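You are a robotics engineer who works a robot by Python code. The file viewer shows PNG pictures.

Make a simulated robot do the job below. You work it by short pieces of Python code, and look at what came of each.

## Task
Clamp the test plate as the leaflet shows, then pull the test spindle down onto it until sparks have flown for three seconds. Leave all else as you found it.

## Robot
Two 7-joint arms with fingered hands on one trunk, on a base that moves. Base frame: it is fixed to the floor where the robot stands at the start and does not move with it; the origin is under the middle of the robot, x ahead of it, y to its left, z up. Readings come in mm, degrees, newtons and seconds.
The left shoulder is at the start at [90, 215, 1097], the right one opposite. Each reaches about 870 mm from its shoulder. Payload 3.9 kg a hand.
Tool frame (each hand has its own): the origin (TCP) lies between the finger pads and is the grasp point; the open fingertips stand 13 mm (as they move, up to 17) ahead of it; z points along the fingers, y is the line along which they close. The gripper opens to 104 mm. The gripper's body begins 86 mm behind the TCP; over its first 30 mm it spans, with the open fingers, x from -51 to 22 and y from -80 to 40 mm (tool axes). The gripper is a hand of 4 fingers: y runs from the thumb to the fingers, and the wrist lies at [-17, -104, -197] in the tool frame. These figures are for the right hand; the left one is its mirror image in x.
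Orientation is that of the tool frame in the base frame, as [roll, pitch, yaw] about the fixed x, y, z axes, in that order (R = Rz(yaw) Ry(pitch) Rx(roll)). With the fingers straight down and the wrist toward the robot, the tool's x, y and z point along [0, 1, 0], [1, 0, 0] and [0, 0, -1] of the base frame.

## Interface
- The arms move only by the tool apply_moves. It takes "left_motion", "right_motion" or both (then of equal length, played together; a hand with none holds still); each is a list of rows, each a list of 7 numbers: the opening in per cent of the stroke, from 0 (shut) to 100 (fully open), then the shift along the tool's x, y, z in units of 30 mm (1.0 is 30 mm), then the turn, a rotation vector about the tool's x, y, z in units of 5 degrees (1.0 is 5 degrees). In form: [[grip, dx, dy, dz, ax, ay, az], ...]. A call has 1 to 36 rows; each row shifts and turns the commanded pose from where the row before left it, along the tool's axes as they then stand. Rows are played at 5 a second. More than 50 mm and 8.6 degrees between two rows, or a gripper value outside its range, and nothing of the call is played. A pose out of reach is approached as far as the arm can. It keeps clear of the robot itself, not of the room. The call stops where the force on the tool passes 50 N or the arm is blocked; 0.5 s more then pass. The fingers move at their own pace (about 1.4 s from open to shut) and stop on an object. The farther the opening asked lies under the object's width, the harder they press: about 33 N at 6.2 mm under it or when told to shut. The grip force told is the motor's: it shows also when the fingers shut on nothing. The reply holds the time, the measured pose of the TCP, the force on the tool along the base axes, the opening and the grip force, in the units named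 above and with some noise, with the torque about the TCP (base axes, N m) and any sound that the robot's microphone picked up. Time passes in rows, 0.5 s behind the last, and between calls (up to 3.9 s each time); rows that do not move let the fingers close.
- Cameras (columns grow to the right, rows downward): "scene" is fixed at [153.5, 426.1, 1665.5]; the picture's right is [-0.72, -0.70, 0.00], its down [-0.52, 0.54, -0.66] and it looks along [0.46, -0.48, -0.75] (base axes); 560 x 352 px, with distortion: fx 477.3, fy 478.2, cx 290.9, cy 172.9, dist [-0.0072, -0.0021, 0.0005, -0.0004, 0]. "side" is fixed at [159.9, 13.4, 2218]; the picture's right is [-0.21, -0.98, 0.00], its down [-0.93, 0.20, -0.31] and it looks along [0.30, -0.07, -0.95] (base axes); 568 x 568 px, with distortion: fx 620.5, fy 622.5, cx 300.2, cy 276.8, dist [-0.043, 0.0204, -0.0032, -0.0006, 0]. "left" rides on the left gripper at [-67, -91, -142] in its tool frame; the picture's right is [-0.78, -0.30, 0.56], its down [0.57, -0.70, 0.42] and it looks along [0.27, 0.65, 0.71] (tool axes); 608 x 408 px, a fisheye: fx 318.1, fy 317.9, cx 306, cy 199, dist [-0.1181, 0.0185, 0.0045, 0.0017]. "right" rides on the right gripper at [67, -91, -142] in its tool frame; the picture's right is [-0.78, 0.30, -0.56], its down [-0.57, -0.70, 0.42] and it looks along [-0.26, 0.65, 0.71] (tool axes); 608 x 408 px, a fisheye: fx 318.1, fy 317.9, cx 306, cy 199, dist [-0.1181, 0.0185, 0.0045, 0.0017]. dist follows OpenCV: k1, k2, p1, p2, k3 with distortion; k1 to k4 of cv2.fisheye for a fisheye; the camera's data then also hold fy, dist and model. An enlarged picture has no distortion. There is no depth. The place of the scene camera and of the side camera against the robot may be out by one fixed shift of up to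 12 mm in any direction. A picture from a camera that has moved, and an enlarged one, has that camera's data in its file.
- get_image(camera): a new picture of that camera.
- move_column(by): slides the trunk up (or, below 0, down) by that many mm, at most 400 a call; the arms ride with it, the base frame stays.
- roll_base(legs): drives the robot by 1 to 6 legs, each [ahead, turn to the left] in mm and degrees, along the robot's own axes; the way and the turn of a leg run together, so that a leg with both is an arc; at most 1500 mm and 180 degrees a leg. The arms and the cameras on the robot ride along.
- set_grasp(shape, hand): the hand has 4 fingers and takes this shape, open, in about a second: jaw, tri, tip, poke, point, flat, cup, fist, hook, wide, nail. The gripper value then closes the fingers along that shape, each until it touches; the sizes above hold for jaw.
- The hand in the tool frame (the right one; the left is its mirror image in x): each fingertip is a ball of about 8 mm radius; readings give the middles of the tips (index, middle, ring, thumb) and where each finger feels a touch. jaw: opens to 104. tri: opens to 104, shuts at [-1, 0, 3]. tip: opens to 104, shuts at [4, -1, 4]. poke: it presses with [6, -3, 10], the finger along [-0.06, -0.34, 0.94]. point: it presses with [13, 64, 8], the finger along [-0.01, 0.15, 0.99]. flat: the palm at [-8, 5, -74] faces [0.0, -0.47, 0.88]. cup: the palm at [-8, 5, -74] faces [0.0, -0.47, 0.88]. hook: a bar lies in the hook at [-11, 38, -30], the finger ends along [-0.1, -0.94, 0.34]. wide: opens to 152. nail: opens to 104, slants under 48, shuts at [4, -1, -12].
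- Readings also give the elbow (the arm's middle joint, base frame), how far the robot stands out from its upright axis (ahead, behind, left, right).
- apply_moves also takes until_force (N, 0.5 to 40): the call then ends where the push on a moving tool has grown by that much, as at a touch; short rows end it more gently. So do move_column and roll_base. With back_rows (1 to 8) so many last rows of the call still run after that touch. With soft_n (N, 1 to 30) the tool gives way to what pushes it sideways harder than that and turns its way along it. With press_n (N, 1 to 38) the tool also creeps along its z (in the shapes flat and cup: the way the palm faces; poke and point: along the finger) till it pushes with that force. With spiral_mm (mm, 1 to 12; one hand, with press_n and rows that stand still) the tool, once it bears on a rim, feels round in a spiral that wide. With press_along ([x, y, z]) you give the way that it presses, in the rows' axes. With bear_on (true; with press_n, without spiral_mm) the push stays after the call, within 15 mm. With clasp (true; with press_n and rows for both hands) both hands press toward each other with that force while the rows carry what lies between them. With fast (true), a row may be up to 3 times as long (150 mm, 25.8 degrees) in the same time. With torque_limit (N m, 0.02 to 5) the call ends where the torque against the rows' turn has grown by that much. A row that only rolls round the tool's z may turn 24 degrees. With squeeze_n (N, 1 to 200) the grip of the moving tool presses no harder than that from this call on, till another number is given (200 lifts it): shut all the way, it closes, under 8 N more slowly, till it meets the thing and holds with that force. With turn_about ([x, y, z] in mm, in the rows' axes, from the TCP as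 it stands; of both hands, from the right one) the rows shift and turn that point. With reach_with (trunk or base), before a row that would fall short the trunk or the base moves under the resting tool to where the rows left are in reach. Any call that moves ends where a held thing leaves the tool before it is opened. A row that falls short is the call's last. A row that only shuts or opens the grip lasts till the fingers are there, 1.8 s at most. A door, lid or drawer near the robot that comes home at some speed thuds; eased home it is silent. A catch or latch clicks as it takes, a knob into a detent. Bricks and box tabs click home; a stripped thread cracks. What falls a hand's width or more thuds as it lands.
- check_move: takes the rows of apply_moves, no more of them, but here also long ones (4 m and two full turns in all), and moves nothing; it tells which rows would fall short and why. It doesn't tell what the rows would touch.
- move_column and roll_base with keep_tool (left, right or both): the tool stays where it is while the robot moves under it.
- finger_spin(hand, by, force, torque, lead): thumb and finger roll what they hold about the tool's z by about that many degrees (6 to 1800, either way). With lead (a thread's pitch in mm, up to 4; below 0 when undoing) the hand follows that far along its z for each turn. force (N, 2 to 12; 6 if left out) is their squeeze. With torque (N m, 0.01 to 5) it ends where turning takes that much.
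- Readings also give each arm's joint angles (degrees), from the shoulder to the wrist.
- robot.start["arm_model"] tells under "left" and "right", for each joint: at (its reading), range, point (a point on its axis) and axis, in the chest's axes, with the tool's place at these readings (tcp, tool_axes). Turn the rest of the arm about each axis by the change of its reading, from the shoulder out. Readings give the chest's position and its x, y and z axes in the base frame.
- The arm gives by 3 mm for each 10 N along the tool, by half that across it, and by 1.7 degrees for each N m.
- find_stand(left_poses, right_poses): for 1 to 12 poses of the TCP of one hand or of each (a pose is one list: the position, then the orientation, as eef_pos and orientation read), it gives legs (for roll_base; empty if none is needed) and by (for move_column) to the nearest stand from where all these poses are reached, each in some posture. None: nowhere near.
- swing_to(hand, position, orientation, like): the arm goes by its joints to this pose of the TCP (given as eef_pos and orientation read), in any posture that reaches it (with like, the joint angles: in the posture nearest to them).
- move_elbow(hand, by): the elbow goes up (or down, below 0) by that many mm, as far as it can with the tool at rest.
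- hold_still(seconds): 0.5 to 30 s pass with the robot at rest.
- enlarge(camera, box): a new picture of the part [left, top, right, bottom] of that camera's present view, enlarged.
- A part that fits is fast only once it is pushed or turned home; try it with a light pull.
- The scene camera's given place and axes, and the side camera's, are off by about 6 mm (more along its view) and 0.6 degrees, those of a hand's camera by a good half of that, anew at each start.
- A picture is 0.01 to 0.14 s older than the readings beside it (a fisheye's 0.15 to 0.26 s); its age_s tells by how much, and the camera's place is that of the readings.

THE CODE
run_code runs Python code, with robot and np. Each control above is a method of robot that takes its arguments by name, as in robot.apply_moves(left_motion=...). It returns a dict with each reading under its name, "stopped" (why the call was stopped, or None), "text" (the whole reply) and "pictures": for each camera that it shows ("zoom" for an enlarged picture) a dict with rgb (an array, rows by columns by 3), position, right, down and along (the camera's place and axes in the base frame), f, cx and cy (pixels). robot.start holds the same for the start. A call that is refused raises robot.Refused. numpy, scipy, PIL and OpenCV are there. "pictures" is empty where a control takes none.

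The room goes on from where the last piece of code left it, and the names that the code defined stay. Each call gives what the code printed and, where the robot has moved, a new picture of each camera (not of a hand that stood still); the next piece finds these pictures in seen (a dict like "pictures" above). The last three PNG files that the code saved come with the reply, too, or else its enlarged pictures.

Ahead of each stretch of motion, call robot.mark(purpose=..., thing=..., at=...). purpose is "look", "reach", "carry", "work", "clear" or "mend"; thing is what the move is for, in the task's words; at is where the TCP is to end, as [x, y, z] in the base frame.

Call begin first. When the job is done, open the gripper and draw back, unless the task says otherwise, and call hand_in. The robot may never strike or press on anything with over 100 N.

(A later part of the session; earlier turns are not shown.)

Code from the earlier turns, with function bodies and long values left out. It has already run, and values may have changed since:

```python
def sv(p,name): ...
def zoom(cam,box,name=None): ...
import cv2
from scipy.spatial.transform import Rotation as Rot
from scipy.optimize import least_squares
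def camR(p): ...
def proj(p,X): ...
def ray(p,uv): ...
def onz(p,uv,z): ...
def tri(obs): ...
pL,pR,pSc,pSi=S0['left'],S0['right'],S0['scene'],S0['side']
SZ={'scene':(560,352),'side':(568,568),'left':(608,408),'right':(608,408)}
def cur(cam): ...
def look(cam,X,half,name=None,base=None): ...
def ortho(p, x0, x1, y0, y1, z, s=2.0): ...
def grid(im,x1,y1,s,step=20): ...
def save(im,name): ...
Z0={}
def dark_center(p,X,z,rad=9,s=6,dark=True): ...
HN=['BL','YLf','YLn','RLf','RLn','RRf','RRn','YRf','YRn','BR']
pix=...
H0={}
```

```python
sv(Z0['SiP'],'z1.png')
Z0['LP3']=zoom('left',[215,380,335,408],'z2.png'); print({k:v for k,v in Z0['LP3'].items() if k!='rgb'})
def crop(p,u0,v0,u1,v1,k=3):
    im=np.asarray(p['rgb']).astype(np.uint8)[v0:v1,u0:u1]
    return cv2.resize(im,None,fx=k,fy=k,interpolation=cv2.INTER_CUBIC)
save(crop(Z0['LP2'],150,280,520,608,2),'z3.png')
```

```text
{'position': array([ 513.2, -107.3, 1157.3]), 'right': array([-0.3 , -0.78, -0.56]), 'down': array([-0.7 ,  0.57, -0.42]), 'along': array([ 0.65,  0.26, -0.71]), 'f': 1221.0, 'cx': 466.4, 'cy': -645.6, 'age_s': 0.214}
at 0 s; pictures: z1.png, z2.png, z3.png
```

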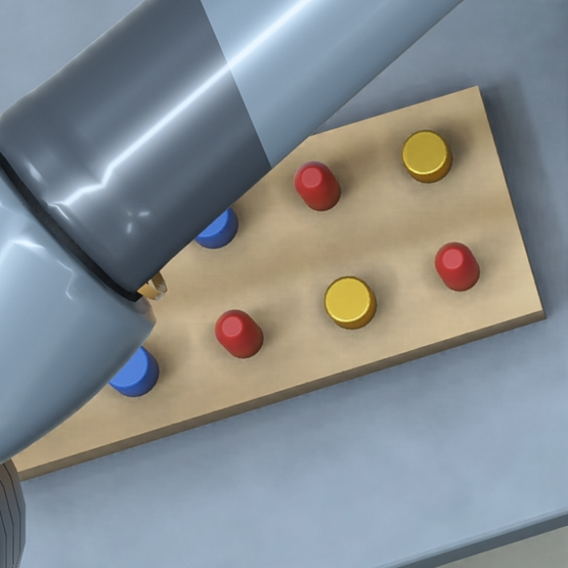

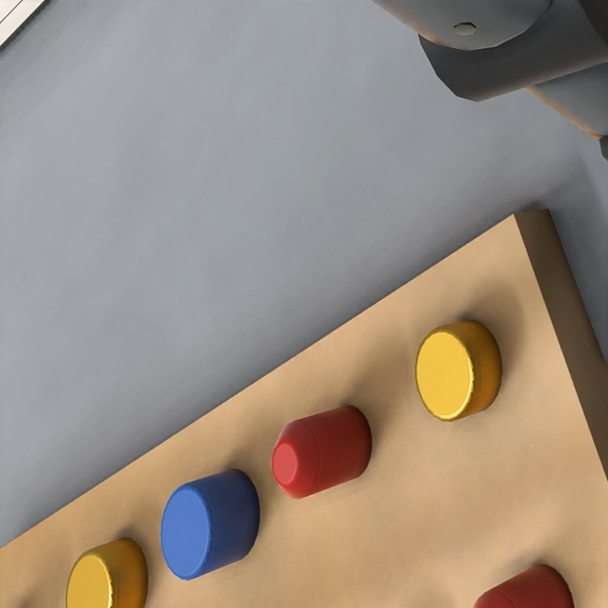

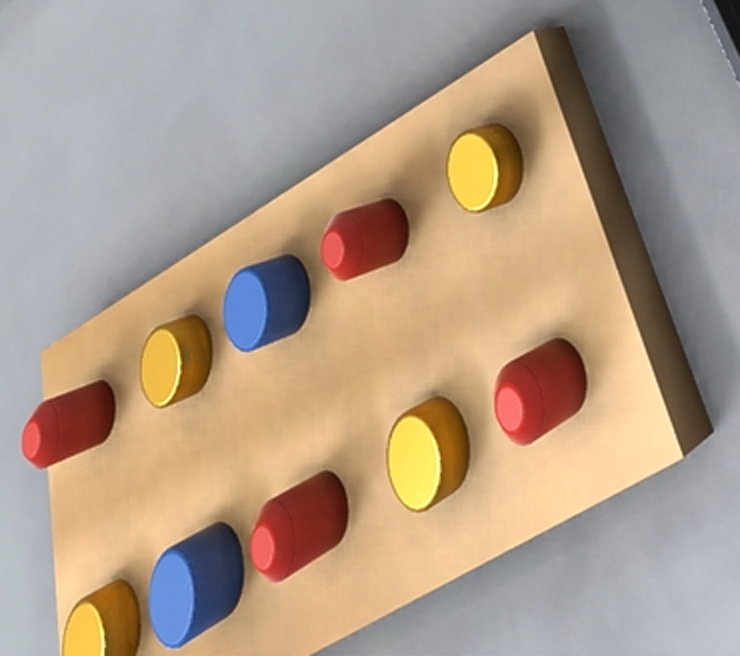

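```python
from scipy.sparse import lil_matrix
CAL={c:np.zeros(6) for c in SZ}
def cp(p,cam,cal=None):
    k=CAL[cam] if cal is None else cal
    R=camR(p); q=dict(p)
    q['position']=np.array(p['position'],float)+R.T@k[:3]
    R2=Rot.from_rotvec(np.radians(k[3:])).as_matrix().T@R
    q['right'],q['down'],q['along']=R2
    return q
OBS=[]  # cam, pic, name, uv, sigma_px
def ob(cam,p,name,uv,s=1.0): OBS.append((cam,p,name,np.array(uv,float),s))
CM={'L':'left','R':'right','Si':'side','Sc':'scene'}
for (k,n),uv in H0.items(): ob(CM[k],Z0[k],'h'+n,uv,0.3)
c2=lambda u,v:(150+(u+0.5)/2-0.5,280+(v+0.5)/2-0.5)
# pins: f0..f4 far row from right, n0..n4 near row
for n,uv in {'f0':(473,169),'f1':(332,250),'f2':(245,311),'f3':(161,369),'f4':(31,444),'n0':(510,409),'n1':(414,461),'n2':(263,550),'n3':(171,600),'tfr':(534,31),'tnr':(682,457),'tfl':(41,352),'tnr_b':(713,432),'tfr_b':(564,27)}.items(): ob('left',Z0['LP2'],n,c2(*uv),0.6)
for n,uv in {'f0':(426,153),'f1':(313,177),'n0':(454,257),'n1':(348,299),'n2':(232,325),'tfr':(478,86),'tnr':(542,311),'tnr_b':(546,318)}.items(): ob('side',Z0['SiP'],n,uv,1.0)
for n,uv in {'f4':(167,316),'f3':(290,218)}.items(): ob('scene',Z0['ScP'],n,uv,1.5)
for n,uv in {'sA':(117,184),'sB':(125.5,264),'kA':(224.5,125),'kB':(318.5,104),'wA':(314,209),'pFL':(140,346),'pNL':(188,463),'pNR':(511,364),'pFR':(459,248),'TFL':(18,171),'TNL':(151,506),'TFR':(386,62)}.items(): ob('side',Z0['SiT'],n,uv,1.0)
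for n,uv in {'sA':(135.5,188.5),'sB':(185.5,229),'kA':(176.5,117),'kB':(222.5,79.5),'wA':(272.5,142),'pFL':(247,261),'pNL':(347,308),'pNR':(481,154),'pFR':(385,111),'TFL':(59,222),'TFR':(231,57)}.items(): ob('scene',Z0['ScT'],n,uv,1.0)
for n,uv in {'sA':(253.5,262),'sB':(216.5,293),'kA':(347,296.5),'pFL':(178,320),'pNL':(129,415),'TFL':(199,208),'TNL':(65,439),'g1L':(351,116),'g1R':(496,238),'g2L':(361,87),'g2R':(498,206),'g3L':(371,62),'g3R':(500,175)}.items(): ob('right',Z0['RT'],n,uv,0.8)
for n,uv in {'g1L':(168,373),'g1R':(491,281),'g2L':(127,273),'g2R':(445,183),'g3R':(402,88)}.items(): ob('side',Z0['SiG'],n,uv,1.5)
ob('scene',Z0['ScH'],'g1R',(337,130),1.0)
for n,a,b in [('hdL',(376,90),(228,517)),('hdR',(461,20),(458,449))]:
    ob('scene',Z0['ScH'],n+'x',a,3); ob('side',Z0['SiH'],n+'x',b,3)
FU={'BL':(-1,0,'B'),'BR':(1,0,'B'),'YLf':(-1,1,'Y'),'YLn':(-1,-1,'Y'),'YRf':(1,1,'Y'),'YRn':(1,-1,'Y'),'RLf':(-1,1,'R'),'RLn':(-1,-1,'R'),'RRf':(1,1,'R'),'RRn':(1,-1,'R')}
FX=np.array([573,-150,798,5.3,132,83,23,46,47.])
def fx(u,v,w=0,F=None):
    F=FX if F is None else F; a=np.radians(F[3])
    return np.array([F[0]+u*np.sin(a)+v*np.cos(a),F[1]-u*np.cos(a)+v*np.sin(a),F[2]+w])
def hole(n,F=None):
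    F=FX if F is None else F
    su,sv_,t=FU[n]; u,v={'B':(F[4],0),'Y':(F[5],F[6]),'R':(F[7],F[8])}[t]
    return fx(su*u,sv_*v,0,F)
PT={}
EXTRA=[]
def bundle(verbose=True):
    global FX
    cams=list(SZ)
    names=sorted({o[2] for o in OBS if not(o[2][0]=='h' and o[2][1:] in FU)})
    names=[n for n in names if len({(o[0],tuple(np.round(o[1]['position'],0))) for o in OBS if o[2]==n})>1]
    for n in names:
        if n not in PT: PT[n]=tri([(cp(o[1],o[0]),o[3]) for o in OBS if o[2]==n])[0]
    use=[o for o in OBS if o[2] in names or (o[2][0]=='h' and o[2][1:] in FU)]
    poses=sorted({(o[0],tuple(np.round(o[1]['position'],1))) for o in use if o[0] in('left','right')})
    x0=np.concatenate([CAL[c] for c in cams]+[FX]+[PT[n] for n in names]+[np.zeros(6*len(poses))])
    ip=33+3*len(names)
    groups={}
    for o in use: groups.setdefault(id(o[1]),[]).append(o)
    def res(x):
        cal={c:x[6*i:6*i+6] for i,c in enumerate(cams)}; F=x[24:33]
        P={n:x[33+3*i:36+3*i] for i,n in enumerate(names)}
        for n in FU: P['h'+n]=hole(n,F)
        out=[]
        for g in groups.values():
            c,p=g[0][0],g[0][1]; k=cal[c]
            if c in('left','right'):
                j=poses.index((c,tuple(np.round(p['position'],1)))); k=k+x[ip+6*j:ip+6*j+6]
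            uv=proj(cp(p,c,k),[P[o[2]] for o in g])
            out.append(((uv-np.array([o[3] for o in g]))/np.array([o[4] for o in g])[:,None]).ravel())
        for c in cams:
            s=[2,2,2,.25,.25,.25] if c in('left','right') else [7,7,9,.45,.45,.45]
            out.append(cal[c]/s)
        out.append(x[ip:]/np.tile([.3,.3,.3,.06,.06,.06],len(poses)))
        for f in EXTRA: out.append(np.atleast_1d(f(P,F,cal)))
        return np.concatenate(out)
    r=least_squares(res,x0,loss='soft_l1',f_scale=2.0)
    x=r.x
    for i,c in enumerate(cams): CAL[c]=x[6*i:6*i+6].copy()
    FX=x[24:33].copy()
    for i,n in enumerate(names): PT[n]=x[33+3*i:36+3*i].copy()
    cov=np.linalg.pinv(r.jac.T@r.jac); sd=np.sqrt(np.diag(cov))
    if verbose:
        for i,c in enumerate(cams): print(c,CAL[c],'+-',sd[6*i:6*i+6])
        print('FX',FX,'+-',sd[24:33]); print('cost',r.cost,len(r.fun))
        i=0
        for g in groups.values():
            for o in g:
                e=r.fun[i:i+2]; i+=2
                if np.abs(e).max()>3: print(' out',o[0],o[2],e*o[4])
    return r
r=bundle()
for n in PT: print(n,PT[n])
```

```text
scene [ 4.96  3.78  1.59  0.43  0.33 -0.23] +- [3.74 3.25 4.81 0.15 0.18 0.16]
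side [ 2.88  4.36 -0.18 -0.08 -0.18  0.07] +- [4.74 4.56 5.7  0.19 0.18 0.16]
left [ 0.31 -1.67  2.65  0.08 -0.05 -0.16] +- [1.63 1.74 1.99 0.2  0.2  0.16]
right [-0.34  0.07 -2.87  0.1  -0.53  0.31] +- [1.64 1.75 1.93 0.15 0.13 0.14]
FX [ 571.26 -148.05  802.14    5.42  130.9    81.92   22.98   45.97   46.8 ] +- [2.22 1.73 2.65 0.16 0.67 0.42 0.15 0.24 0.26]
cost 17.696076277820225 234
TFL [ 684.16 -389.01  783.92]
TFR [ 706.66 -627.3   782.95]
TNL [ 467.92 -409.74  778.68]
f0 [538.76 137.52 811.08]
f1 [534.05 182.78 826.92]
f3 [524.87 276.28 810.83]
f4 [520.2  321.27 826.15]
g1L [ 770.12 -436.75  868.51]
g1R [ 782.39 -584.25  869.45]
g2L [ 820.33 -432.07  868.08]
g2R [ 833.62 -580.35  867.84]
g3R [ 882.54 -575.15  869.01]
hdLx [ 459.01 -106.38 1284.82]
hdRx [ 469.05 -215.77 1284.01]
kA [ 676.57 -508.78  811.32]
kB [ 677.93 -567.18  811.2 ]
n0 [488.88 132.14 826.61]
n1 [484.56 178.75 811.54]
n2 [479.9  224.15 826.59]
pFL [ 553.98 -420.99  811.52]
pFR [ 572.83 -619.36  811.56]
pNL [ 480.51 -428.19  811.22]
pNR [ 498.5  -625.74  811.77]
sA [ 658.93 -440.77  796.76]
sB [ 608.93 -431.41  797.19]
tfr [565.91 112.38 797.47]
tnr [466.73 103.59 796.82]
tnr_b [466.91 103.27 778.29]
wA [ 618.85 -549.95  797.12]
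at 0 s; pictures: none, as the robot has not moved
```

```python
from scipy.spatial.transform import Slerp
ST=dict(robot.start); GR={'left':100.,'right':100.}; LOG=[]
def upd(r):
    for k,v in r.items():
        if k not in('pictures',): ST[k]=v
    LOG.append({k:v for k,v in r.items() if k!='pictures'})
    return r
def RM(rpy): return Rot.from_euler('xyz',rpy,degrees=True).as_matrix()
def RPY(R): return Rot.from_matrix(R).as_euler('xyz',degrees=True)
def pose(h): return np.array(ST[h+'_eef_pos'],float),RM(ST[h+'_orientation'])
def Rz(a): return Rot.from_euler('z',a,degrees=True).as_matrix()
def Rv(v): return Rot.from_rotvec(np.radians(v)).as_matrix()
def DOWN(yaw=0,tilt=0):  # yaw: tool y turned from base x ; tilt>0: fingers lean forward
    return Rz(yaw)@Rv([0,-tilt,0])@np.array([[0,1,0],[1,0,0],[0,0,-1.]])
def pct(w): return float(np.clip(w/1.04,0,100))
def plan(h,wps,v=38,w=7,blend=25,acc=14,n=None,start=None,vend=None):
    """wps: list of (pos,R or None,grip or None). Smooth blended path -> list of (p,R,g)"""
    p0,R0=start or pose(h); P=[p0];Rs=[R0];G=[GR[h]]
    for q in wps:
        P.append(np.array(q[0],float) if q[0] is not None else P[-1]); Rs.append(q[1] if q[1] is not None else Rs[-1]); G.append(q[2] if len(q)>2 and q[2] is not None else G[-1])
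    P=np.array(P); L=[]
    for i in range(len(P)-1):
        d=np.linalg.norm(P[i+1]-P[i]); a=np.degrees(Rot.from_matrix(Rs[i].T@Rs[i+1]).magnitude())
        L.append(max(d,a*v/w,1e-3))
    s=np.concatenate([[0],np.cumsum(L)]); ss=np.linspace(0,s[-1],max(int(s[-1]*2),20))
    PP=np.stack([np.interp(ss,s,P[:,k]) for k in range(3)],1)
    for i in range(1,len(P)-1):
        b=blend[i-1] if hasattr(blend,'__len__') else blend
        b=min(b,L[i-1]*(0.5 if i>1 else .9),L[i]*(0.5 if i<len(P)-2 else .9))
        if b<=0: continue
        m=(ss>s[i]-b)&(ss<s[i]+b); t=((ss[m]-(s[i]-b))/(2*b))[:,None]
        A=P[i]+(P[i-1]-P[i])*b/L[i-1]; B=P[i]+(P[i+1]-P[i])*b/L[i]
        PP[m]=(1-t)**2*A+2*t*(1-t)*P[i]+t**2*B
    ve=acc*0.6 if vend is None else vend
    vel=np.minimum(v,np.minimum(np.sqrt((acc*0.6)**2+2*acc*ss),np.sqrt(ve**2+2*acc*(s[-1]-ss))))
    T=np.concatenate([[0],np.cumsum(np.diff(ss)/((vel[1:]+vel[:-1])/2))])
    N=n or int(np.ceil(T[-1])); sq=np.interp(np.arange(1,N+1)/N*T[-1],T,ss)
    sl=Slerp(s,Rot.from_matrix(np.array(Rs)))
    return [(np.array([np.interp(q,ss,PP[:,k]) for k in range(3)]),sl(min(q,s[-1])).as_matrix(),float(np.interp(q,s,G))) for q in sq]
def rows(h,path,start=None):
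    p,R=start or pose(h); out=[]
    for q,Q,g in path:
        d=R.T@(q-p)/30; a=np.degrees(Rot.from_matrix(R.T@Q).as_rotvec())/5
        out.append([float(np.clip(g,0,100))]+[float(x) for x in d]+[float(x) for x in a]); p,R=q,Q
    return out
def show(h,r=None):
    print(h,'t',ST.get('t'),'pos',np.array(ST[h+'_eef_pos']),'rpy',np.array(ST[h+'_orientation']),'F',np.array(ST[h+'_wrist_force']),'w',ST[h+'_gripper_width'],'gf',ST[h+'_finger_force'],'| stop',ST.get('stopped'))
    if r is not None:
        for l in r['text'].split('\n'):
            key=l.split(':')[0]
            if key in robot.start and 'fingertips' not in key: continue
            if 'fingertips' in key and not key.startswith(h): continue
            print('   ',l)
def play(h,rw,quiet=False,**kw):
    r=upd(robot.apply_moves(**{h+'_motion':rw},**kw)); GR[h]=rw[-1][0]
    if not quiet: show(h,r)
    return r
def go(h,wps,v=38,w=7,blend=25,acc=14,vend=None,quiet=False,**kw):
    return play(h,rows(h,plan(h,wps,v,w,blend,acc,vend=vend)),quiet,**kw)
def chk(h,wps,**k):
    r=robot.check_move(**{h+'_motion':rows(h,plan(h,wps,**k))}); return r
YAW=FX[3]
print(onz(cp(pSi,'side'),(85,296),778),onz(cp(pSi,'side'),(240,228),778))
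print('leaflet top R',tri([(cp(pSi,'side'),(202,122)),(cp(pSc,'scene'),(140,88))]))
print('base front',onz(cp(pSi,'side'),(305,450),300),'table front',onz(cp(pSi,'side'),(300,368),778))
r=chk('left',[([545,137,900],DOWN(YAW),30),([539,137,810],None,30)]); print(r['text'],r.keys())
for yaw in [YAW,-20,-40]:
  r=chk('left',[([545,137,900],DOWN(YAW),30),(hole('BR')+[0,0,70],DOWN(yaw),30),(hole('BR')+[0,0,15],None,30)]); print(yaw,r['text'])
```

```text
[677.09 438.74 778.  ] [772.03  37.94 778.  ]
leaflet top R (array([ 921.12,   69.32, 1040.62]), array([0.16, 0.16]))
base front [232.94 -13.33 300.  ] table front [396.99 -35.07 778.  ]
every row is in reach
left fingertips at the last pose, as now bent (base frame): [[599.0, 130.0, 808.0], [597.0, 153.0, 807.0], [595.0, 177.0, 811.0], [479.0, 131.0, 810.0]] dict_keys(['stopped', 'text', 'every row is in reach', 'left fingertips at the last pose, as now bent (base frame)', 'pictures'])
5.4177155392800405 left hand would fall short: row 18, 20 (row 18: the arm would meet the robot's body; short by 19.0 mm and 0.0 degrees; no clear posture reaches the last pose from here; it does with the base 100.0 mm ahead and 0.0 to the left; it does with the tool turned by [-10.0, -12.0, 0.0] degrees about the base axes; with reach_with the robot looks for a place from which the rows are in reach)
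left fingertips at the last pose, as now bent (base frame): [[643.0, -285.0, 816.0], [642.0, -262.0, 815.0], [640.0, -238.0, 819.0], [523.0, -285.0, 818.0]]
-20 every row is in reach
left fingertips at the last pose, as now bent (base frame): [[635.0, -311.0, 816.0], [644.0, -289.0, 815.0], [652.0, -267.0, 818.0], [527.0, -259.0, 818.0]]
-40 every row is in reach
left fingertips at the last pose, as now bent (base frame): [[621.0, -326.0, 816.0], [636.0, -309.0, 815.0], [652.0, -291.0, 818.0], [537.0, -240.0, 818.0]]
at 0 s; pictures: scene, side
```

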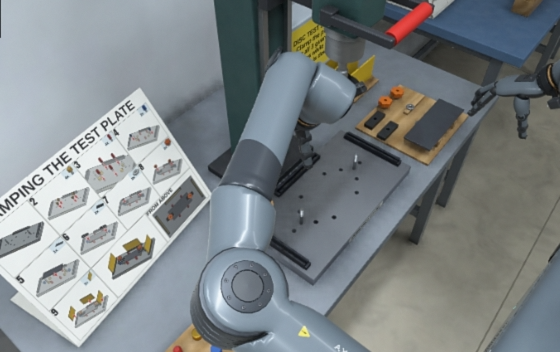

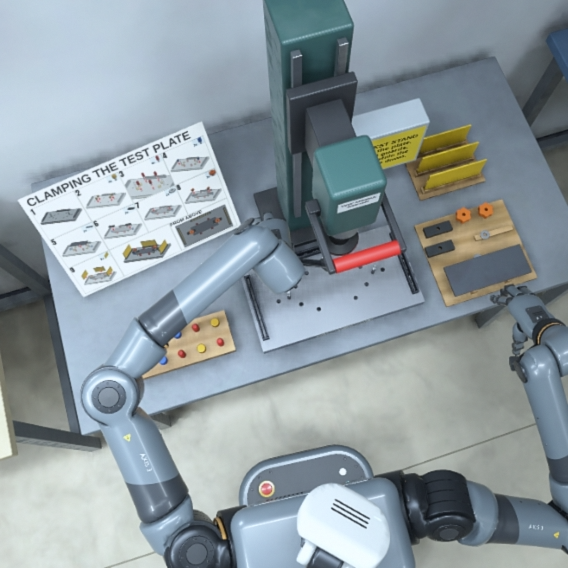

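```python
tgt=PT['f0']+[0,0,50]
robot.mark(purpose='reach',thing='yellow support pin',at=[float(x) for x in PT['f0']])
r=upd(robot.set_grasp(shape='tri',hand='left')); show('left',r)
r=go('left',[(tgt+[0,-10,40],DOWN(YAW),pct(34)),(tgt,None,None)],blend=40)
print(r['text'])
```

```text
left t 0.9 pos [ 604.8  -39.8 1013.7] rpy [179.9   0.   90. ] F [ 0.  -0.5 -0.9] w 103.8 gf 0.0 | stop None
    left_fingertips: [[-11.7, 59.5, 3.5], [11.3, 59.9, 3.8], [29.6, -7.5, -48.1], [0.4, -60.7, 0.0]]
left t 3.2 pos [538.9 136.3 862.8] rpy [-179.9    0.    95.5] F [-0.3  0.5 -0.3] w 31.9 gf 0.0 | stop None
    left_fingertips: [[-8.6, 20.3, 2.5], [11.5, 22.0, 3.4], [29.8, -7.4, -55.5], [-0.8, -18.7, 0.5]]
    left joints allow a turn about the tool's z of: [40.0, -310.0]
t: 3.2
left_eef_pos: [538.9, 136.3, 862.8]
left_orientation: [-179.9, 0.0, 95.5]
left_wrist_force: [-0.3, 0.5, -0.3]
left_wrist_torque: [0.0, -0.03, -0.02]
left_gripper_width: 31.9
left_finger_force: 0.0
left_shape: tri
left_fingertips: [[-8.6, 20.3, 2.5], [11.5, 22.0, 3.4], [29.8, -7.4, -55.5], [-0.8, -18.7, 0.5]]
left_joint angles: [86.7, 73.6, -83.2, 114.8, -117.0, 66.0, -105.6]
left_elbow: [274.3, 434.3, 1149.4]
right_eef_pos: [368.6, -481.4, 947.1]
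right_orientation: [-180.0, 0.0, 89.9]
right_wrist_force: [0.9, -0.1, -0.3]
right_wrist_torque: [-0.03, -0.01, 0.01]
right_gripper_width: 103.4
right_finger_force: 0.0
right_shape: jaw
right_fingertips: [[11.2, 58.9, 2.9], [-10.7, 59.9, 4.4], [-35.6, 58.8, -0.4], [0.1, -59.7, 0.4]]
right_joint angles: [-34.4, 58.4, 55.5, 135.3, 78.3, -83.6, 10.9]
right_elbow: [-42.8, -472.3, 972.9]
left joints allow a turn about the tool's z of: [40.0, -310.0]
trunk travel left (down, up): [-525.0, 415.0]
robot x, y, heading: [-2.5, -0.7, 0.1]
stands out: [600.0, 235.0, 508.0, 540.0]
chest position: [0.8, 0.0, 1071.2]
chest axes: [[1.0, 0.0, -0.0001], [0.0, 1.0, 0.0], [0.0001, 0.0, 1.0]]
at 3 s; pictures: scene, left, side
```

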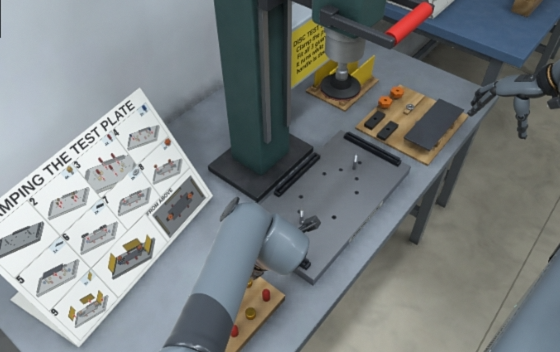

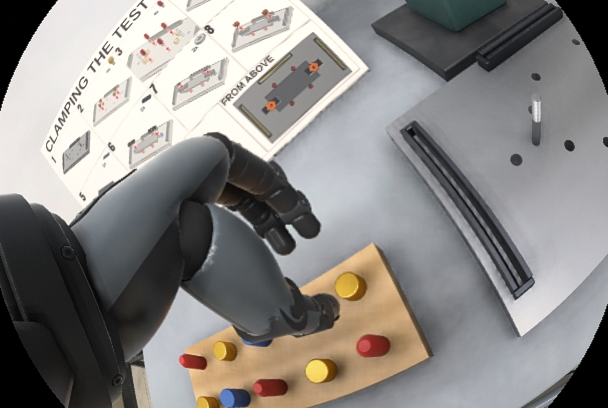

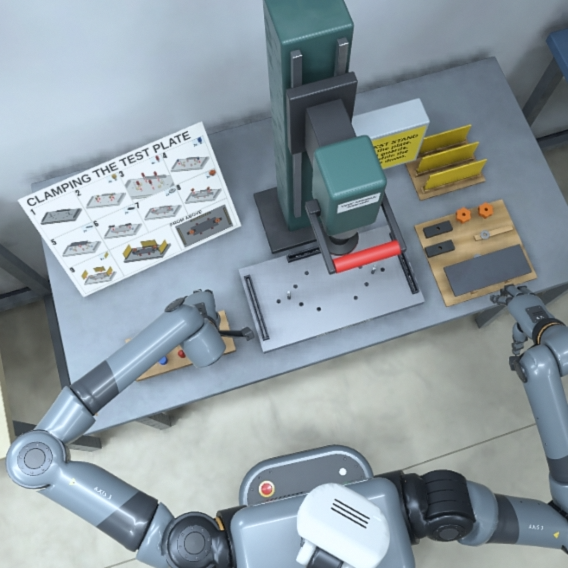

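```python
B1=seen['left']
Z1={}
Z1['P']=zoom('left',[290,230,440,395],'z1.png')
Z1['P2']=zoom('left',[170,310,310,408],'z2.png')
Z1['H']=zoom('left',[490,10,608,190])
z=zoom('scene',[275,5,345,90],'z3.png')
```

```text
at 3 s; pictures: z1.png, z2.png, z3.png
```

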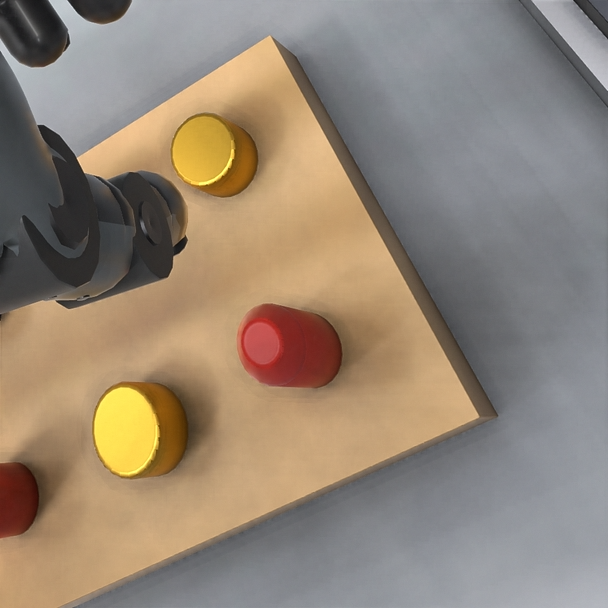

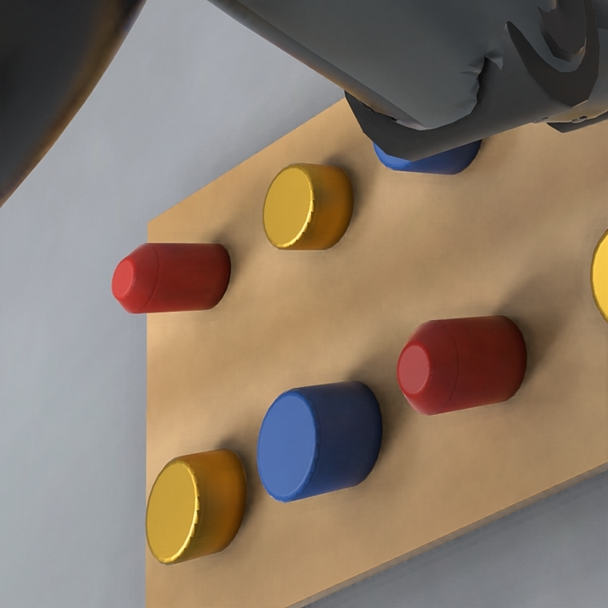

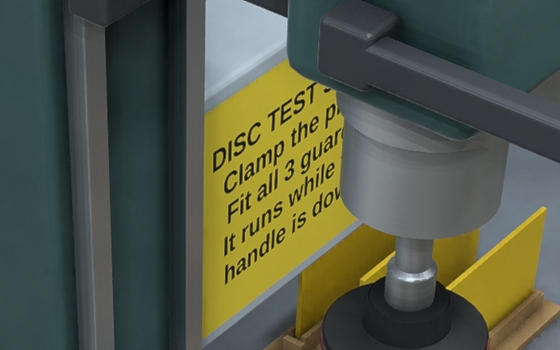

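```python
z=zoom('left',[215,20,365,170],'z1.png')
z=zoom('left',[110,0,260,130],'z2.png')
sv(Z1['H'],'z3.png')
```

```text
at 3 s; pictures: z1.png, z2.png, z3.png
```

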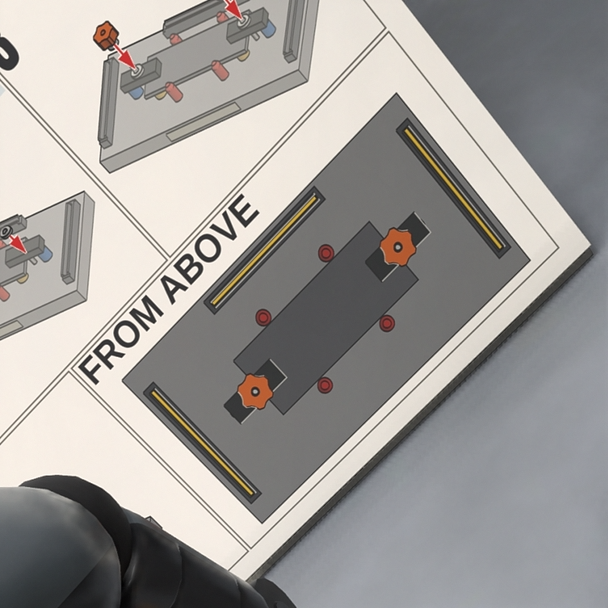

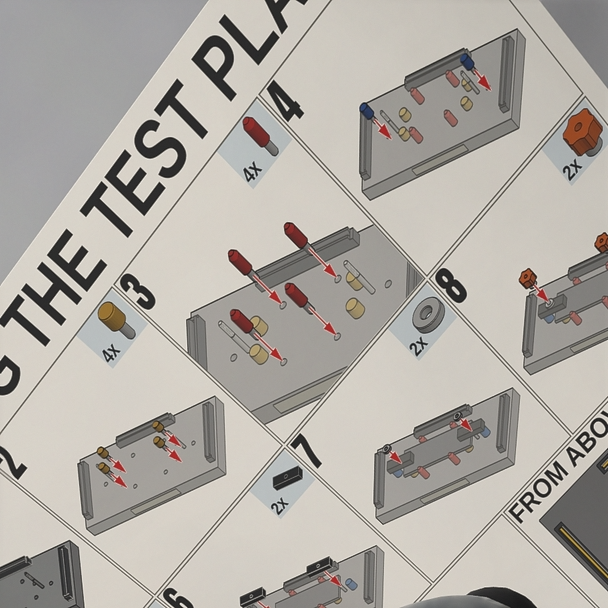

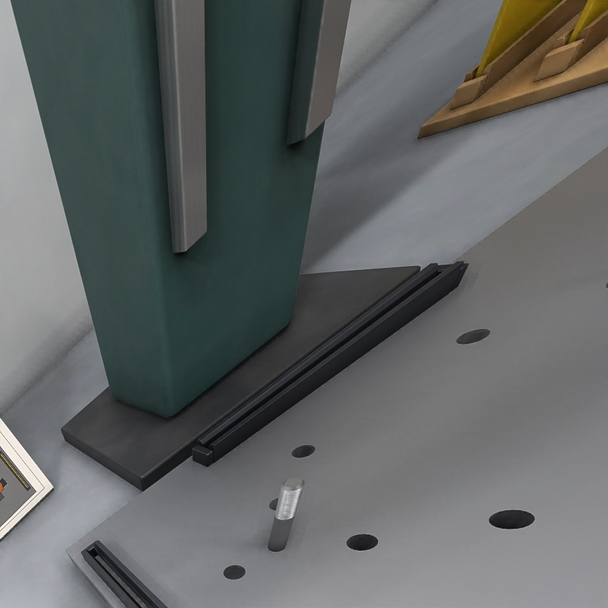

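```python
def addholes(cam,p,names,s=0.4,tol=4):
    q=cp(p,cam); H,W=p['rgb'].shape[:2]
    for n in names:
        X=hole(n); uv=proj(q,X)[0]
        if not(15<uv[0]<W-15 and 15<uv[1]<H-15): continue
        o=dark_center(q,X,X[2])
        if o is None: print(n,'none'); continue
        P,d=o; ok=abs(d-10.3)<0.7 and np.linalg.norm(P-X)<tol
        print(cam,n,P-X,round(d,1),ok)
        if ok: ob(cam,p,'h'+n,proj(q,P)[0],s)
addholes('left',Z1['H'],['BL','YLn','RLf','RLn','RRf'],0.5)
for n,uv in {'f0':(202.5,149.5),'n0':(260.5,342.5),'n1':(126.5,431.5),'tfr':(271,36),'tnr':(480,417),'tnr_b':(497,415),'tfr_b':(297,58)}.items(): ob('left',Z1['P'],n,uv,0.8)
for n,uv in {'f3':(288.5,207),'f4':(122.5,280),'n2':(413.5,370),'n3':(287,446),'n4':(172.5,510.5),'tfl':(147,223)}.items(): ob('left',Z1['P2'],n,uv,0.8)
Z1['Si']=zoom('side',[260,255,400,335]); addholes('side',Z1['Si'],['BL','YLf','RLf','YLn','RLn','RRn','YRn','BR'])
r=bundle()
for n in ['f0','f1','f3','f4','n0','n1','n2','n3','tfr','tnr','tfl','tnr_b','tfr_b']: print(n,PT[n])
```

```text
left BL [-0.7   2.38  0.  ] 10.5 True
left YLn [-0.44  3.02  0.  ] 10.6 True
left RLf [-1.14  3.51  0.  ] 11.1 False
left RLn [-0.07  3.52  0.  ] 10.9 True
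left RRf [-1.09  4.43  0.  ] 10.2 False
side BL [-0.08 -0.05  0.  ] 10.5 True
side YLf [-0.07 -0.07  0.  ] 10.5 True
side RLf [-0.04 -0.08  0.  ] 10.6 True
side YLn [-0.12 -0.08  0.  ] 10.4 True
side RLn [-0.16 -0.1   0.  ] 10.4 True
side RRn [-0.17 -0.11  0.  ] 10.5 True
side YRn [-0.18 -0.1   0.  ] 10.5 True
side BR [-0.16 -0.08  0.  ] 10.4 True
scene [ 1.56  6.22 -4.77  0.5   0.33 -0.18] +- [3.38 3.16 3.16 0.15 0.17 0.14]
side [  1.     4.75 -11.57  -0.01  -0.18   0.09] +- [4.31 4.39 2.97 0.18 0.16 0.13]
left [-1.21 -1.11  4.29  0.34  0.   -0.23] +- [1.64 1.65 2.04 0.14 0.16 0.13]
right [ 0.74  2.06 -1.77  0.05 -0.51  0.32] +- [1.6  1.72 1.83 0.14 0.12 0.13]
FX [ 574.26 -147.71  797.59    5.38  132.35   82.84   23.24   46.49   47.32] +- [1.92 1.67 1.97 0.14 0.31 0.19 0.09 0.12 0.13]
cost 31.939861023837597 292
f0 [541.73 141.53 805.44]
f1 [536.97 187.   821.57]
f3 [528.02 280.66 805.74]
f4 [523.32 326.14 821.03]
n0 [491.21 136.33 821.11]
n1 [486.63 183.19 805.2 ]
n2 [482.23 228.92 820.77]
n3 [477.8  275.66 812.05]
tfr [569.19 115.7  791.97]
tnr [468.92 106.29 791.72]
tfl [546.71 358.35 791.64]
tnr_b [469.2  106.28 772.71]
tfr_b [569.08 115.79 771.94]
at 3 s; pictures: 052_zoom.png
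```

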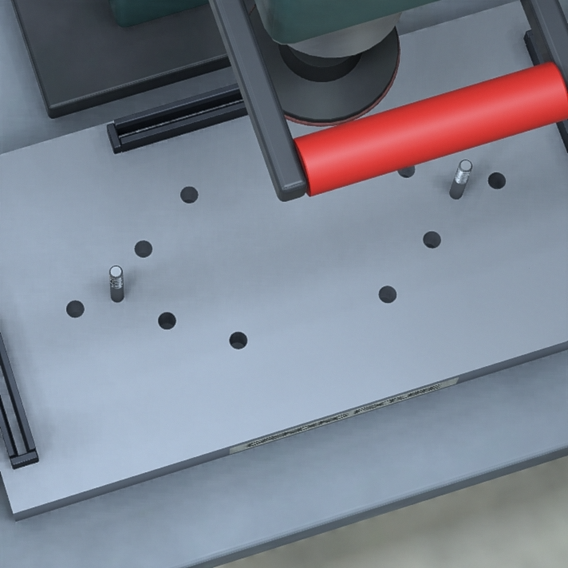

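```python
def tips(h):
    p,R=pose(h); return p+np.array(ST[h+'_fingertips'])@R.T
def ballrim(q,C,r,n=60):
    d=C-q['position']; D=np.linalg.norm(d); d/=D
    a=np.cross(d,[0,0,1.]); a/=np.linalg.norm(a); b=np.cross(d,a); t=np.linspace(0,2*np.pi,n)
    return C-d*r*r/D+r*np.sqrt(1-r*r/D/D)*(np.outer(np.cos(t),a)+np.outer(np.sin(t),b))
def circ(C,r,R=np.eye(3),n=60):
    t=np.linspace(0,2*np.pi,n); return np.array(C)+r*(np.outer(np.cos(t),R[:,0])+np.outer(np.sin(t),R[:,1]))
def bright(p,g=0.6):
    return np.ascontiguousarray((255*(np.asarray(p['rgb'])/255.)**g).astype(np.uint8))
def draw(im,q,X,col=(0,255,0),dots=False):
    uv=proj(q,X)
    if dots:
        for u,v in uv: cv2.circle(im,(int(round(u*16)),int(round(v*16))),14,col,-1,cv2.LINE_AA,4)
    else: cv2.polylines(im,[np.round(uv*16).astype(np.int32)],False,col,1,cv2.LINE_AA,4)
    return im
Z1['F']=zoom('left',[250,195,370,335])
im=bright(Z1['F']); 
for q,col in [(cp(Z1['F'],'left'),(0,255,0)),(Z1['F'],(255,0,0))]:
    for C in tips('left')[[0,1,3]]: draw(im,q,ballrim(q,C,8),col,True)
save(im,'a.png'); save(bright(Z1['F']),'b.png')
```

```text
at 3 s; pictures: a.png, b.png
```

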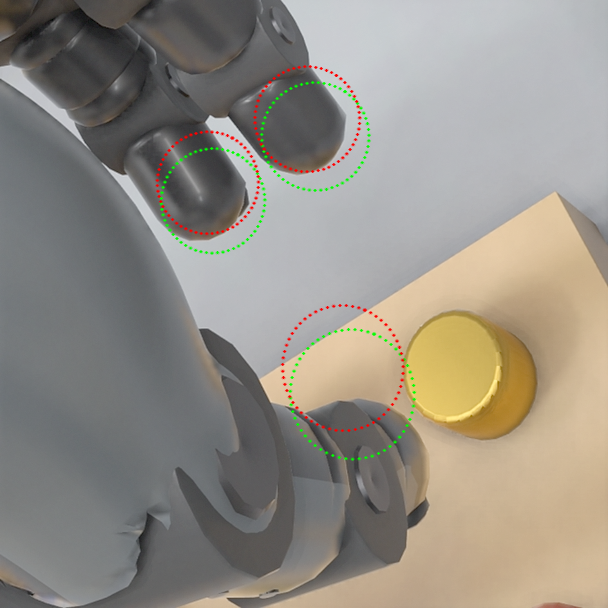

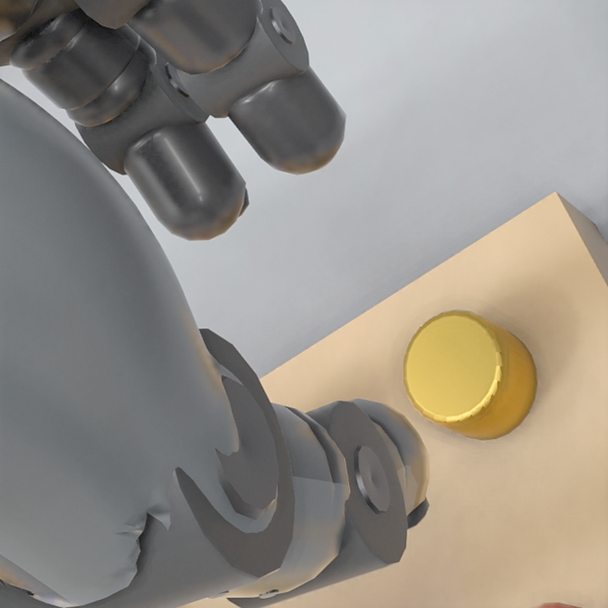

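```python
print(B1['position'],Z1['P']['position'],Z1['F']['position'],Z1['F']['age_s'])
r=upd(robot.hold_still(seconds=0.5)); show('left',r)
Z1['F2']=zoom('left',[250,195,370,335]); print(Z1['F2']['position'])
im=bright(Z1['F2']); 
for q,col in [(cp(Z1['F2'],'left'),(0,255,0)),(Z1['F2'],(255,0,0))]:
    for C in tips('left')[[0,1,3]]: draw(im,q,ballrim(q,C,8),col,True)
save(im,'a.png')
```

```text
[ 455.2   62.7 1004.1] [ 455.2   62.7 1004.1] [ 455.2   62.7 1004.1] 0.219
left t 3.7 pos [539.  136.1 863.1] rpy [-179.9    0.    95.5] F [-0.3  0.   0.5] w 31.8 gf 0.0 | stop None
    left_mean force: [0.09, -0.36, -0.08]
    left_fingertips: [[-8.8, 24.6, 3.4], [10.6, 24.8, 3.6], [30.6, -7.4, -53.4], [-0.7, -24.7, 2.8]]
    right_mean force: [0.01, -0.36, -0.05]
[ 455.3   62.4 1004.4]
at 4 s; pictures: scene, side, a.png
```

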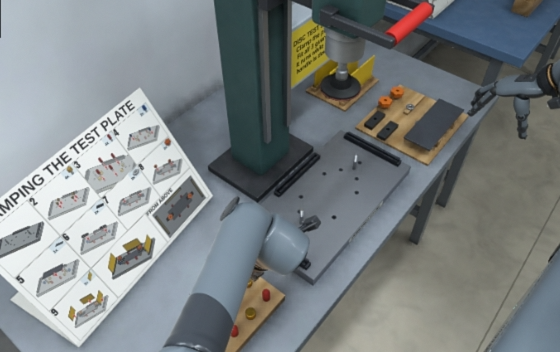

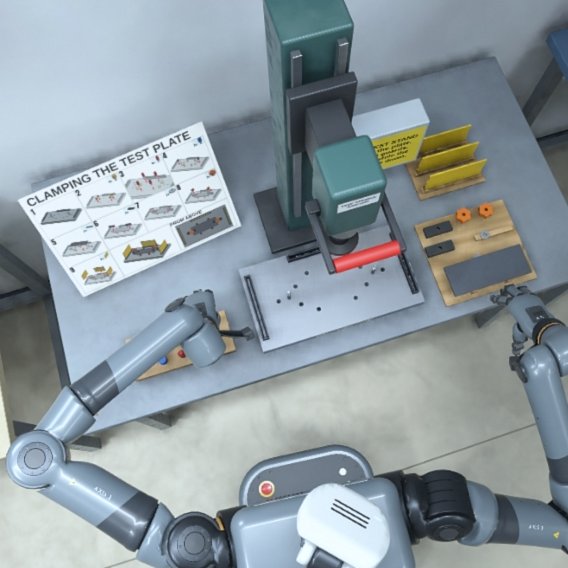

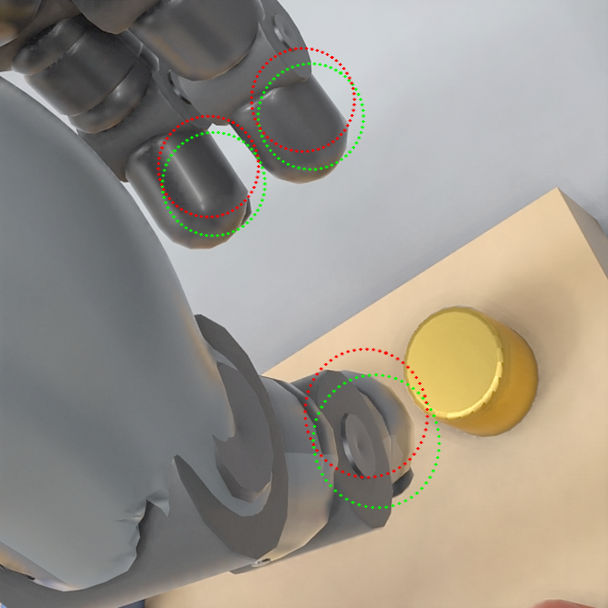

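```python
r=upd(robot.hold_still(seconds=0.6)); show('left',r)
Z1['F2']=zoom('left',[250,195,370,335]); print(Z1['F2']['position'])
im=bright(Z1['F2']); 
for q,col in [(cp(Z1['F2'],'left'),(0,255,0)),(Z1['F2'],(255,0,0))]:
    for C in tips('left')[[0,1,3]]: draw(im,q,ballrim(q,C,8),col,True)
save(im,'a.png')
Z1['Pb']=zoom('left',[290,230,440,395],'z1.png')
Z1['P2b']=zoom('left',[170,310,310,408],'z2.png')
Z1['Hb']=zoom('left',[490,10,608,190])
```

```text
left t 4.3 pos [539.  136.  863.2] rpy [-179.9    0.    95.5] F [ 0.9 -0.7 -0.1] w 33.9 gf 0.1 | stop None
    left_mean force: [-0.06, 0.18, -0.02]
    left_fingertips: [[-8.8, 24.6, 3.4], [10.6, 24.8, 3.6], [30.6, -7.4, -53.4], [-0.2, -25.8, 3.0]]
    right_mean force: [-0.25, -0.51, 0.15]
[ 455.3   62.3 1004.5]
at 4 s; pictures: scene, side, a.png, z1.png, z2.png
```

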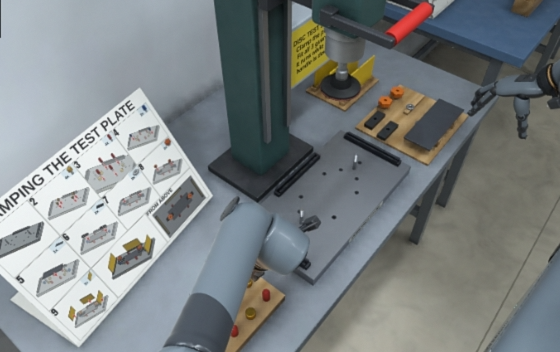

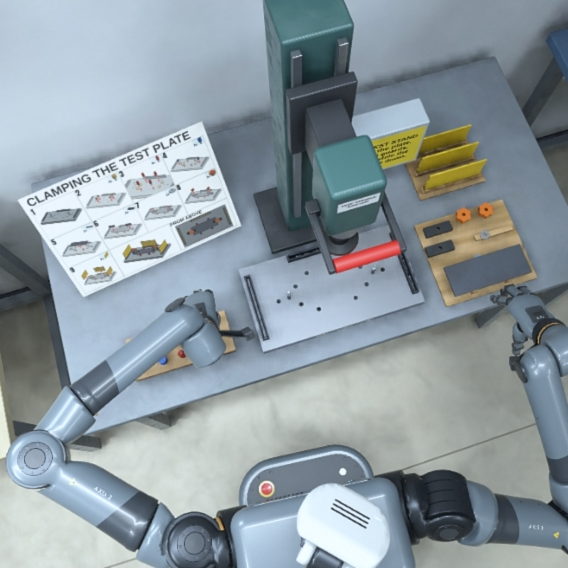

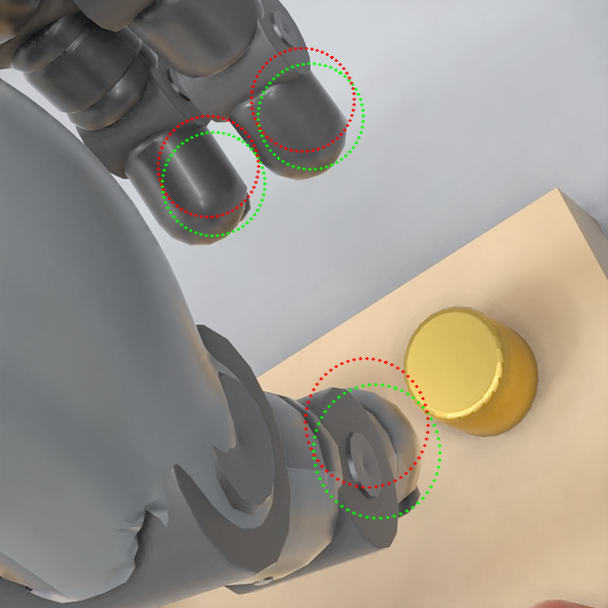

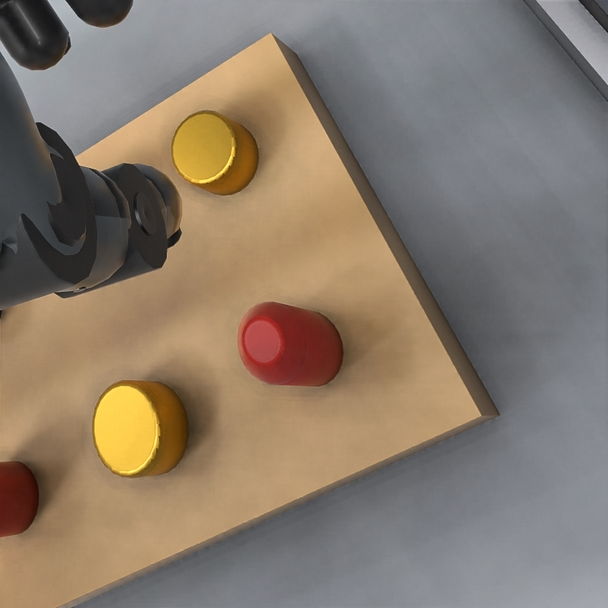

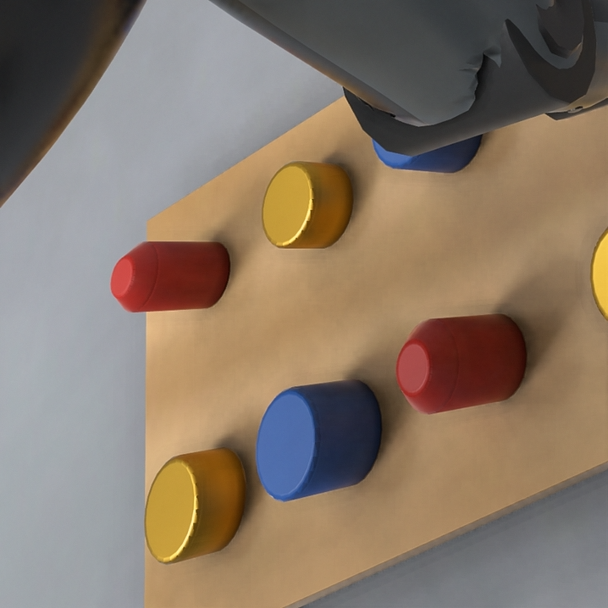

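```python
OBS[:]=[o for o in OBS if not any(o[1] is Z1[k] for k in ['P','P2','H'])]
addholes('left',Z1['Hb'],['BL','YLn','RLf','RLn','RRf'],0.6)
for n,uv in {'f0':(203.5,147),'n0':(261.5,340.5),'n1':(126.5,429.5),'tfr':(272,33.5),'tnr':(481.5,416),'tnr_b':(499,414),'tfr_b':(298,56)}.items(): ob('left',Z1['Pb'],n,uv,0.8)
for n,uv in {'f3':(288,205.3),'f4':(121.7,278),'n2':(413,368.3),'n3':(286,444.5),'n4':(171.5,509),'tfl':(146,221)}.items(): ob('left',Z1['P2b'],n,uv,0.8)
r=bundle()
for n in ['f0','n0','n1','tfr','tnr']: print(n,PT[n])
R=DOWN(YAW); C=np.array([0.5,0.5,0])
p=PT['f0']-R@C; zt=PT['tfr'][2]
r=go('left',[([p[0],p[1],zt+32],R,None),([p[0],p[1],zt+18],R,None)],v=20,acc=8,blend=8)
r=go('left',[([p[0],p[1],zt+7],R,None)],v=2,acc=8,until_force=2)
z=zoom('left',[250,195,370,335],'z1.png')
```

```text
left BL [ 0.93 -1.5   0.  ] 10.8 True
left YLn [ 0.79 -1.81  0.  ] 10.8 True
left RLf [ 1.54 -2.14  0.  ] 10.8 True
left RLn [ 0.68 -1.98  0.  ] 10.8 True
left RRf [ 1.63 -2.74  0.  ] 11.0 True
scene [ 3.2   5.01 -0.13  0.49  0.35 -0.18] +- [3.32 3.12 3.07 0.15 0.17 0.14]
side [ 2.02  4.73 -5.07 -0.03 -0.17  0.1 ] +- [4.28 4.36 2.85 0.17 0.16 0.13]
left [-0.52 -1.18  3.49  0.28  0.03 -0.21] +- [1.54 1.63 1.97 0.11 0.16 0.12]
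right [ 0.28  0.86 -2.36  0.07 -0.5   0.34] +- [1.55 1.56 1.86 0.14 0.12 0.12]
FX [ 572.8  -148.17  800.3     5.37  131.51   82.31   23.09   46.19   47.03] +- [1.87 1.58 1.92 0.14 0.29 0.19 0.09 0.11 0.12]
cost 27.567990305010888 296
f0 [540.56 139.17 808.04]
n0 [490.38 134.08 823.63]
n1 [485.89 180.63 807.97]
tfr [567.84 113.57 794.56]
tnr [468.15 104.4  794.23]
left t 5.5 pos [540.  138.4 811.9] rpy [-179.9    0.    95.5] F [0.6 0.2 3.4] w 34.1 gf 0.1 | stop None
    left_fingertips: [[-8.8, 24.6, 3.4], [10.6, 24.8, 3.6], [30.6, -7.4, -53.4], [0.6, -25.5, 3.3]]
    left_touch: [-, -, -, [-3.7, -30.0, 13.3]]
    left joints allow a turn about the tool's z of: [40.0, -310.0]
left t 6.5 pos [540.1 138.2 812.4] rpy [-179.8    0.    95.5] F [0.2 0.4 2.6] w 32.6 gf 0.0 | stop stopped in row 2 (left hand): the force on the tool changed by as much as was asked; the commanded pose now lies on the row's line, as far along as the tool got
    left_fingertips: [[-8.8, 24.6, 3.4], [10.6, 24.8, 3.6], [30.6, -7.4, -53.4], [0.9, -25.3, 2.7]]
    left_touch: [-, -, -, [-3.8, -28.9, 12.8]]
    left joints allow a turn about the tool's z of: [40.0, -310.0]
    stopped in row 2 (left hand): the force on the tool changed by as much as was asked; the commanded pose now lies on the row's line, as far along as the tool got
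at 6 s; pictures: scene, left, side, z1.png
```

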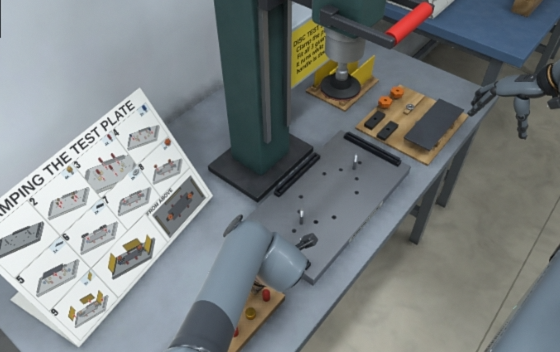

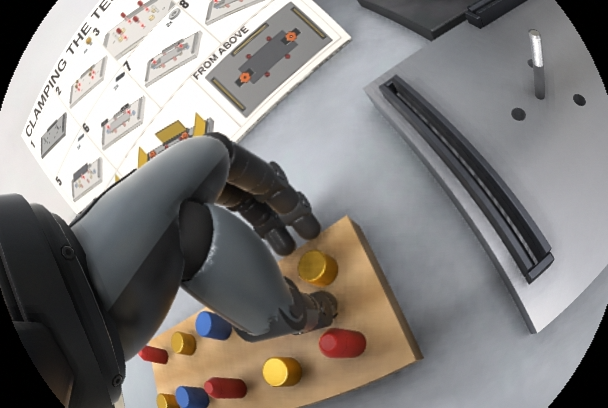

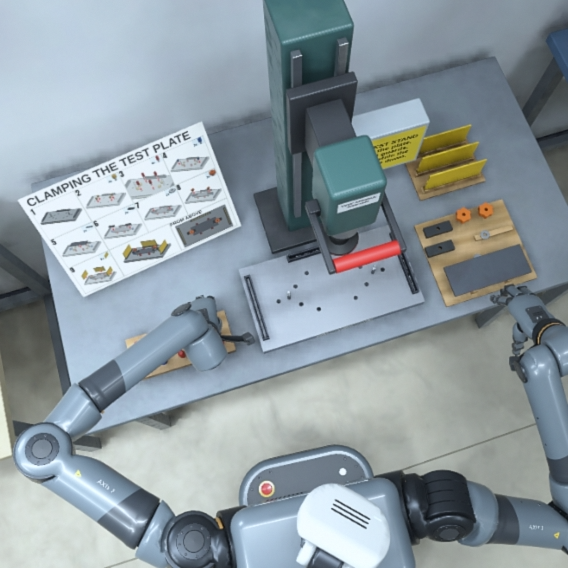

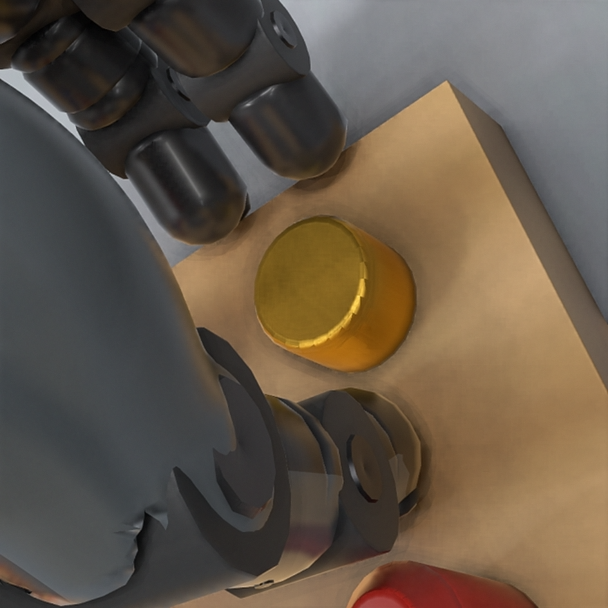

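```python
Z2={'F':z}
Z2['P']=zoom('left',[250,200,440,390],'z1.png'); Z2['P2']=zoom('left',[130,300,270,408],'z2.png'); Z2['H']=zoom('left',[490,10,608,160])
EXTRA.append(lambda P,F,cal:[(P['tfr'][2]-799.2)/0.4,(P['tnr'][2]-799.2)/0.4,(P['tfl'][2]-799.2)/0.4])
r=bundle()
addholes('left',Z2['H'],['BL','YLn','RLf','RLn','RRf','YLf'],0.6)
```

```text
scene [ 3.88  3.33 -1.1   0.51  0.36 -0.15] +- [3.29 3.05 3.17 0.15 0.17 0.15]
side [ 2.31  4.79 -6.2  -0.01 -0.17  0.12] +- [4.3  4.39 2.97 0.17 0.17 0.13]
left [-1.99 -2.31  0.27  0.28  0.   -0.18] +- [1.56 1.72 1.19 0.11 0.16 0.12]
right [ 1.32 -0.19 -5.14  0.11 -0.47  0.37] +- [1.57 1.48 1.61 0.14 0.12 0.13]
FX [ 571.82 -148.2   804.33    5.35  131.25   82.15   23.05   46.1    46.95] +- [1.87 1.69 0.78 0.14 0.28 0.18 0.09 0.11 0.12]
cost 30.375115225109525 299
left BL [-1.67  0.87  0.  ] 10.6 True
left YLn [-1.81  1.29  0.  ] 10.6 True
RLf none
left RRf [-2.53  2.05  0.  ] 10.9 True
left YLf [1.12 2.15 0.  ] 14.7 False
at 6 s; pictures: z1.png, z2.png
```

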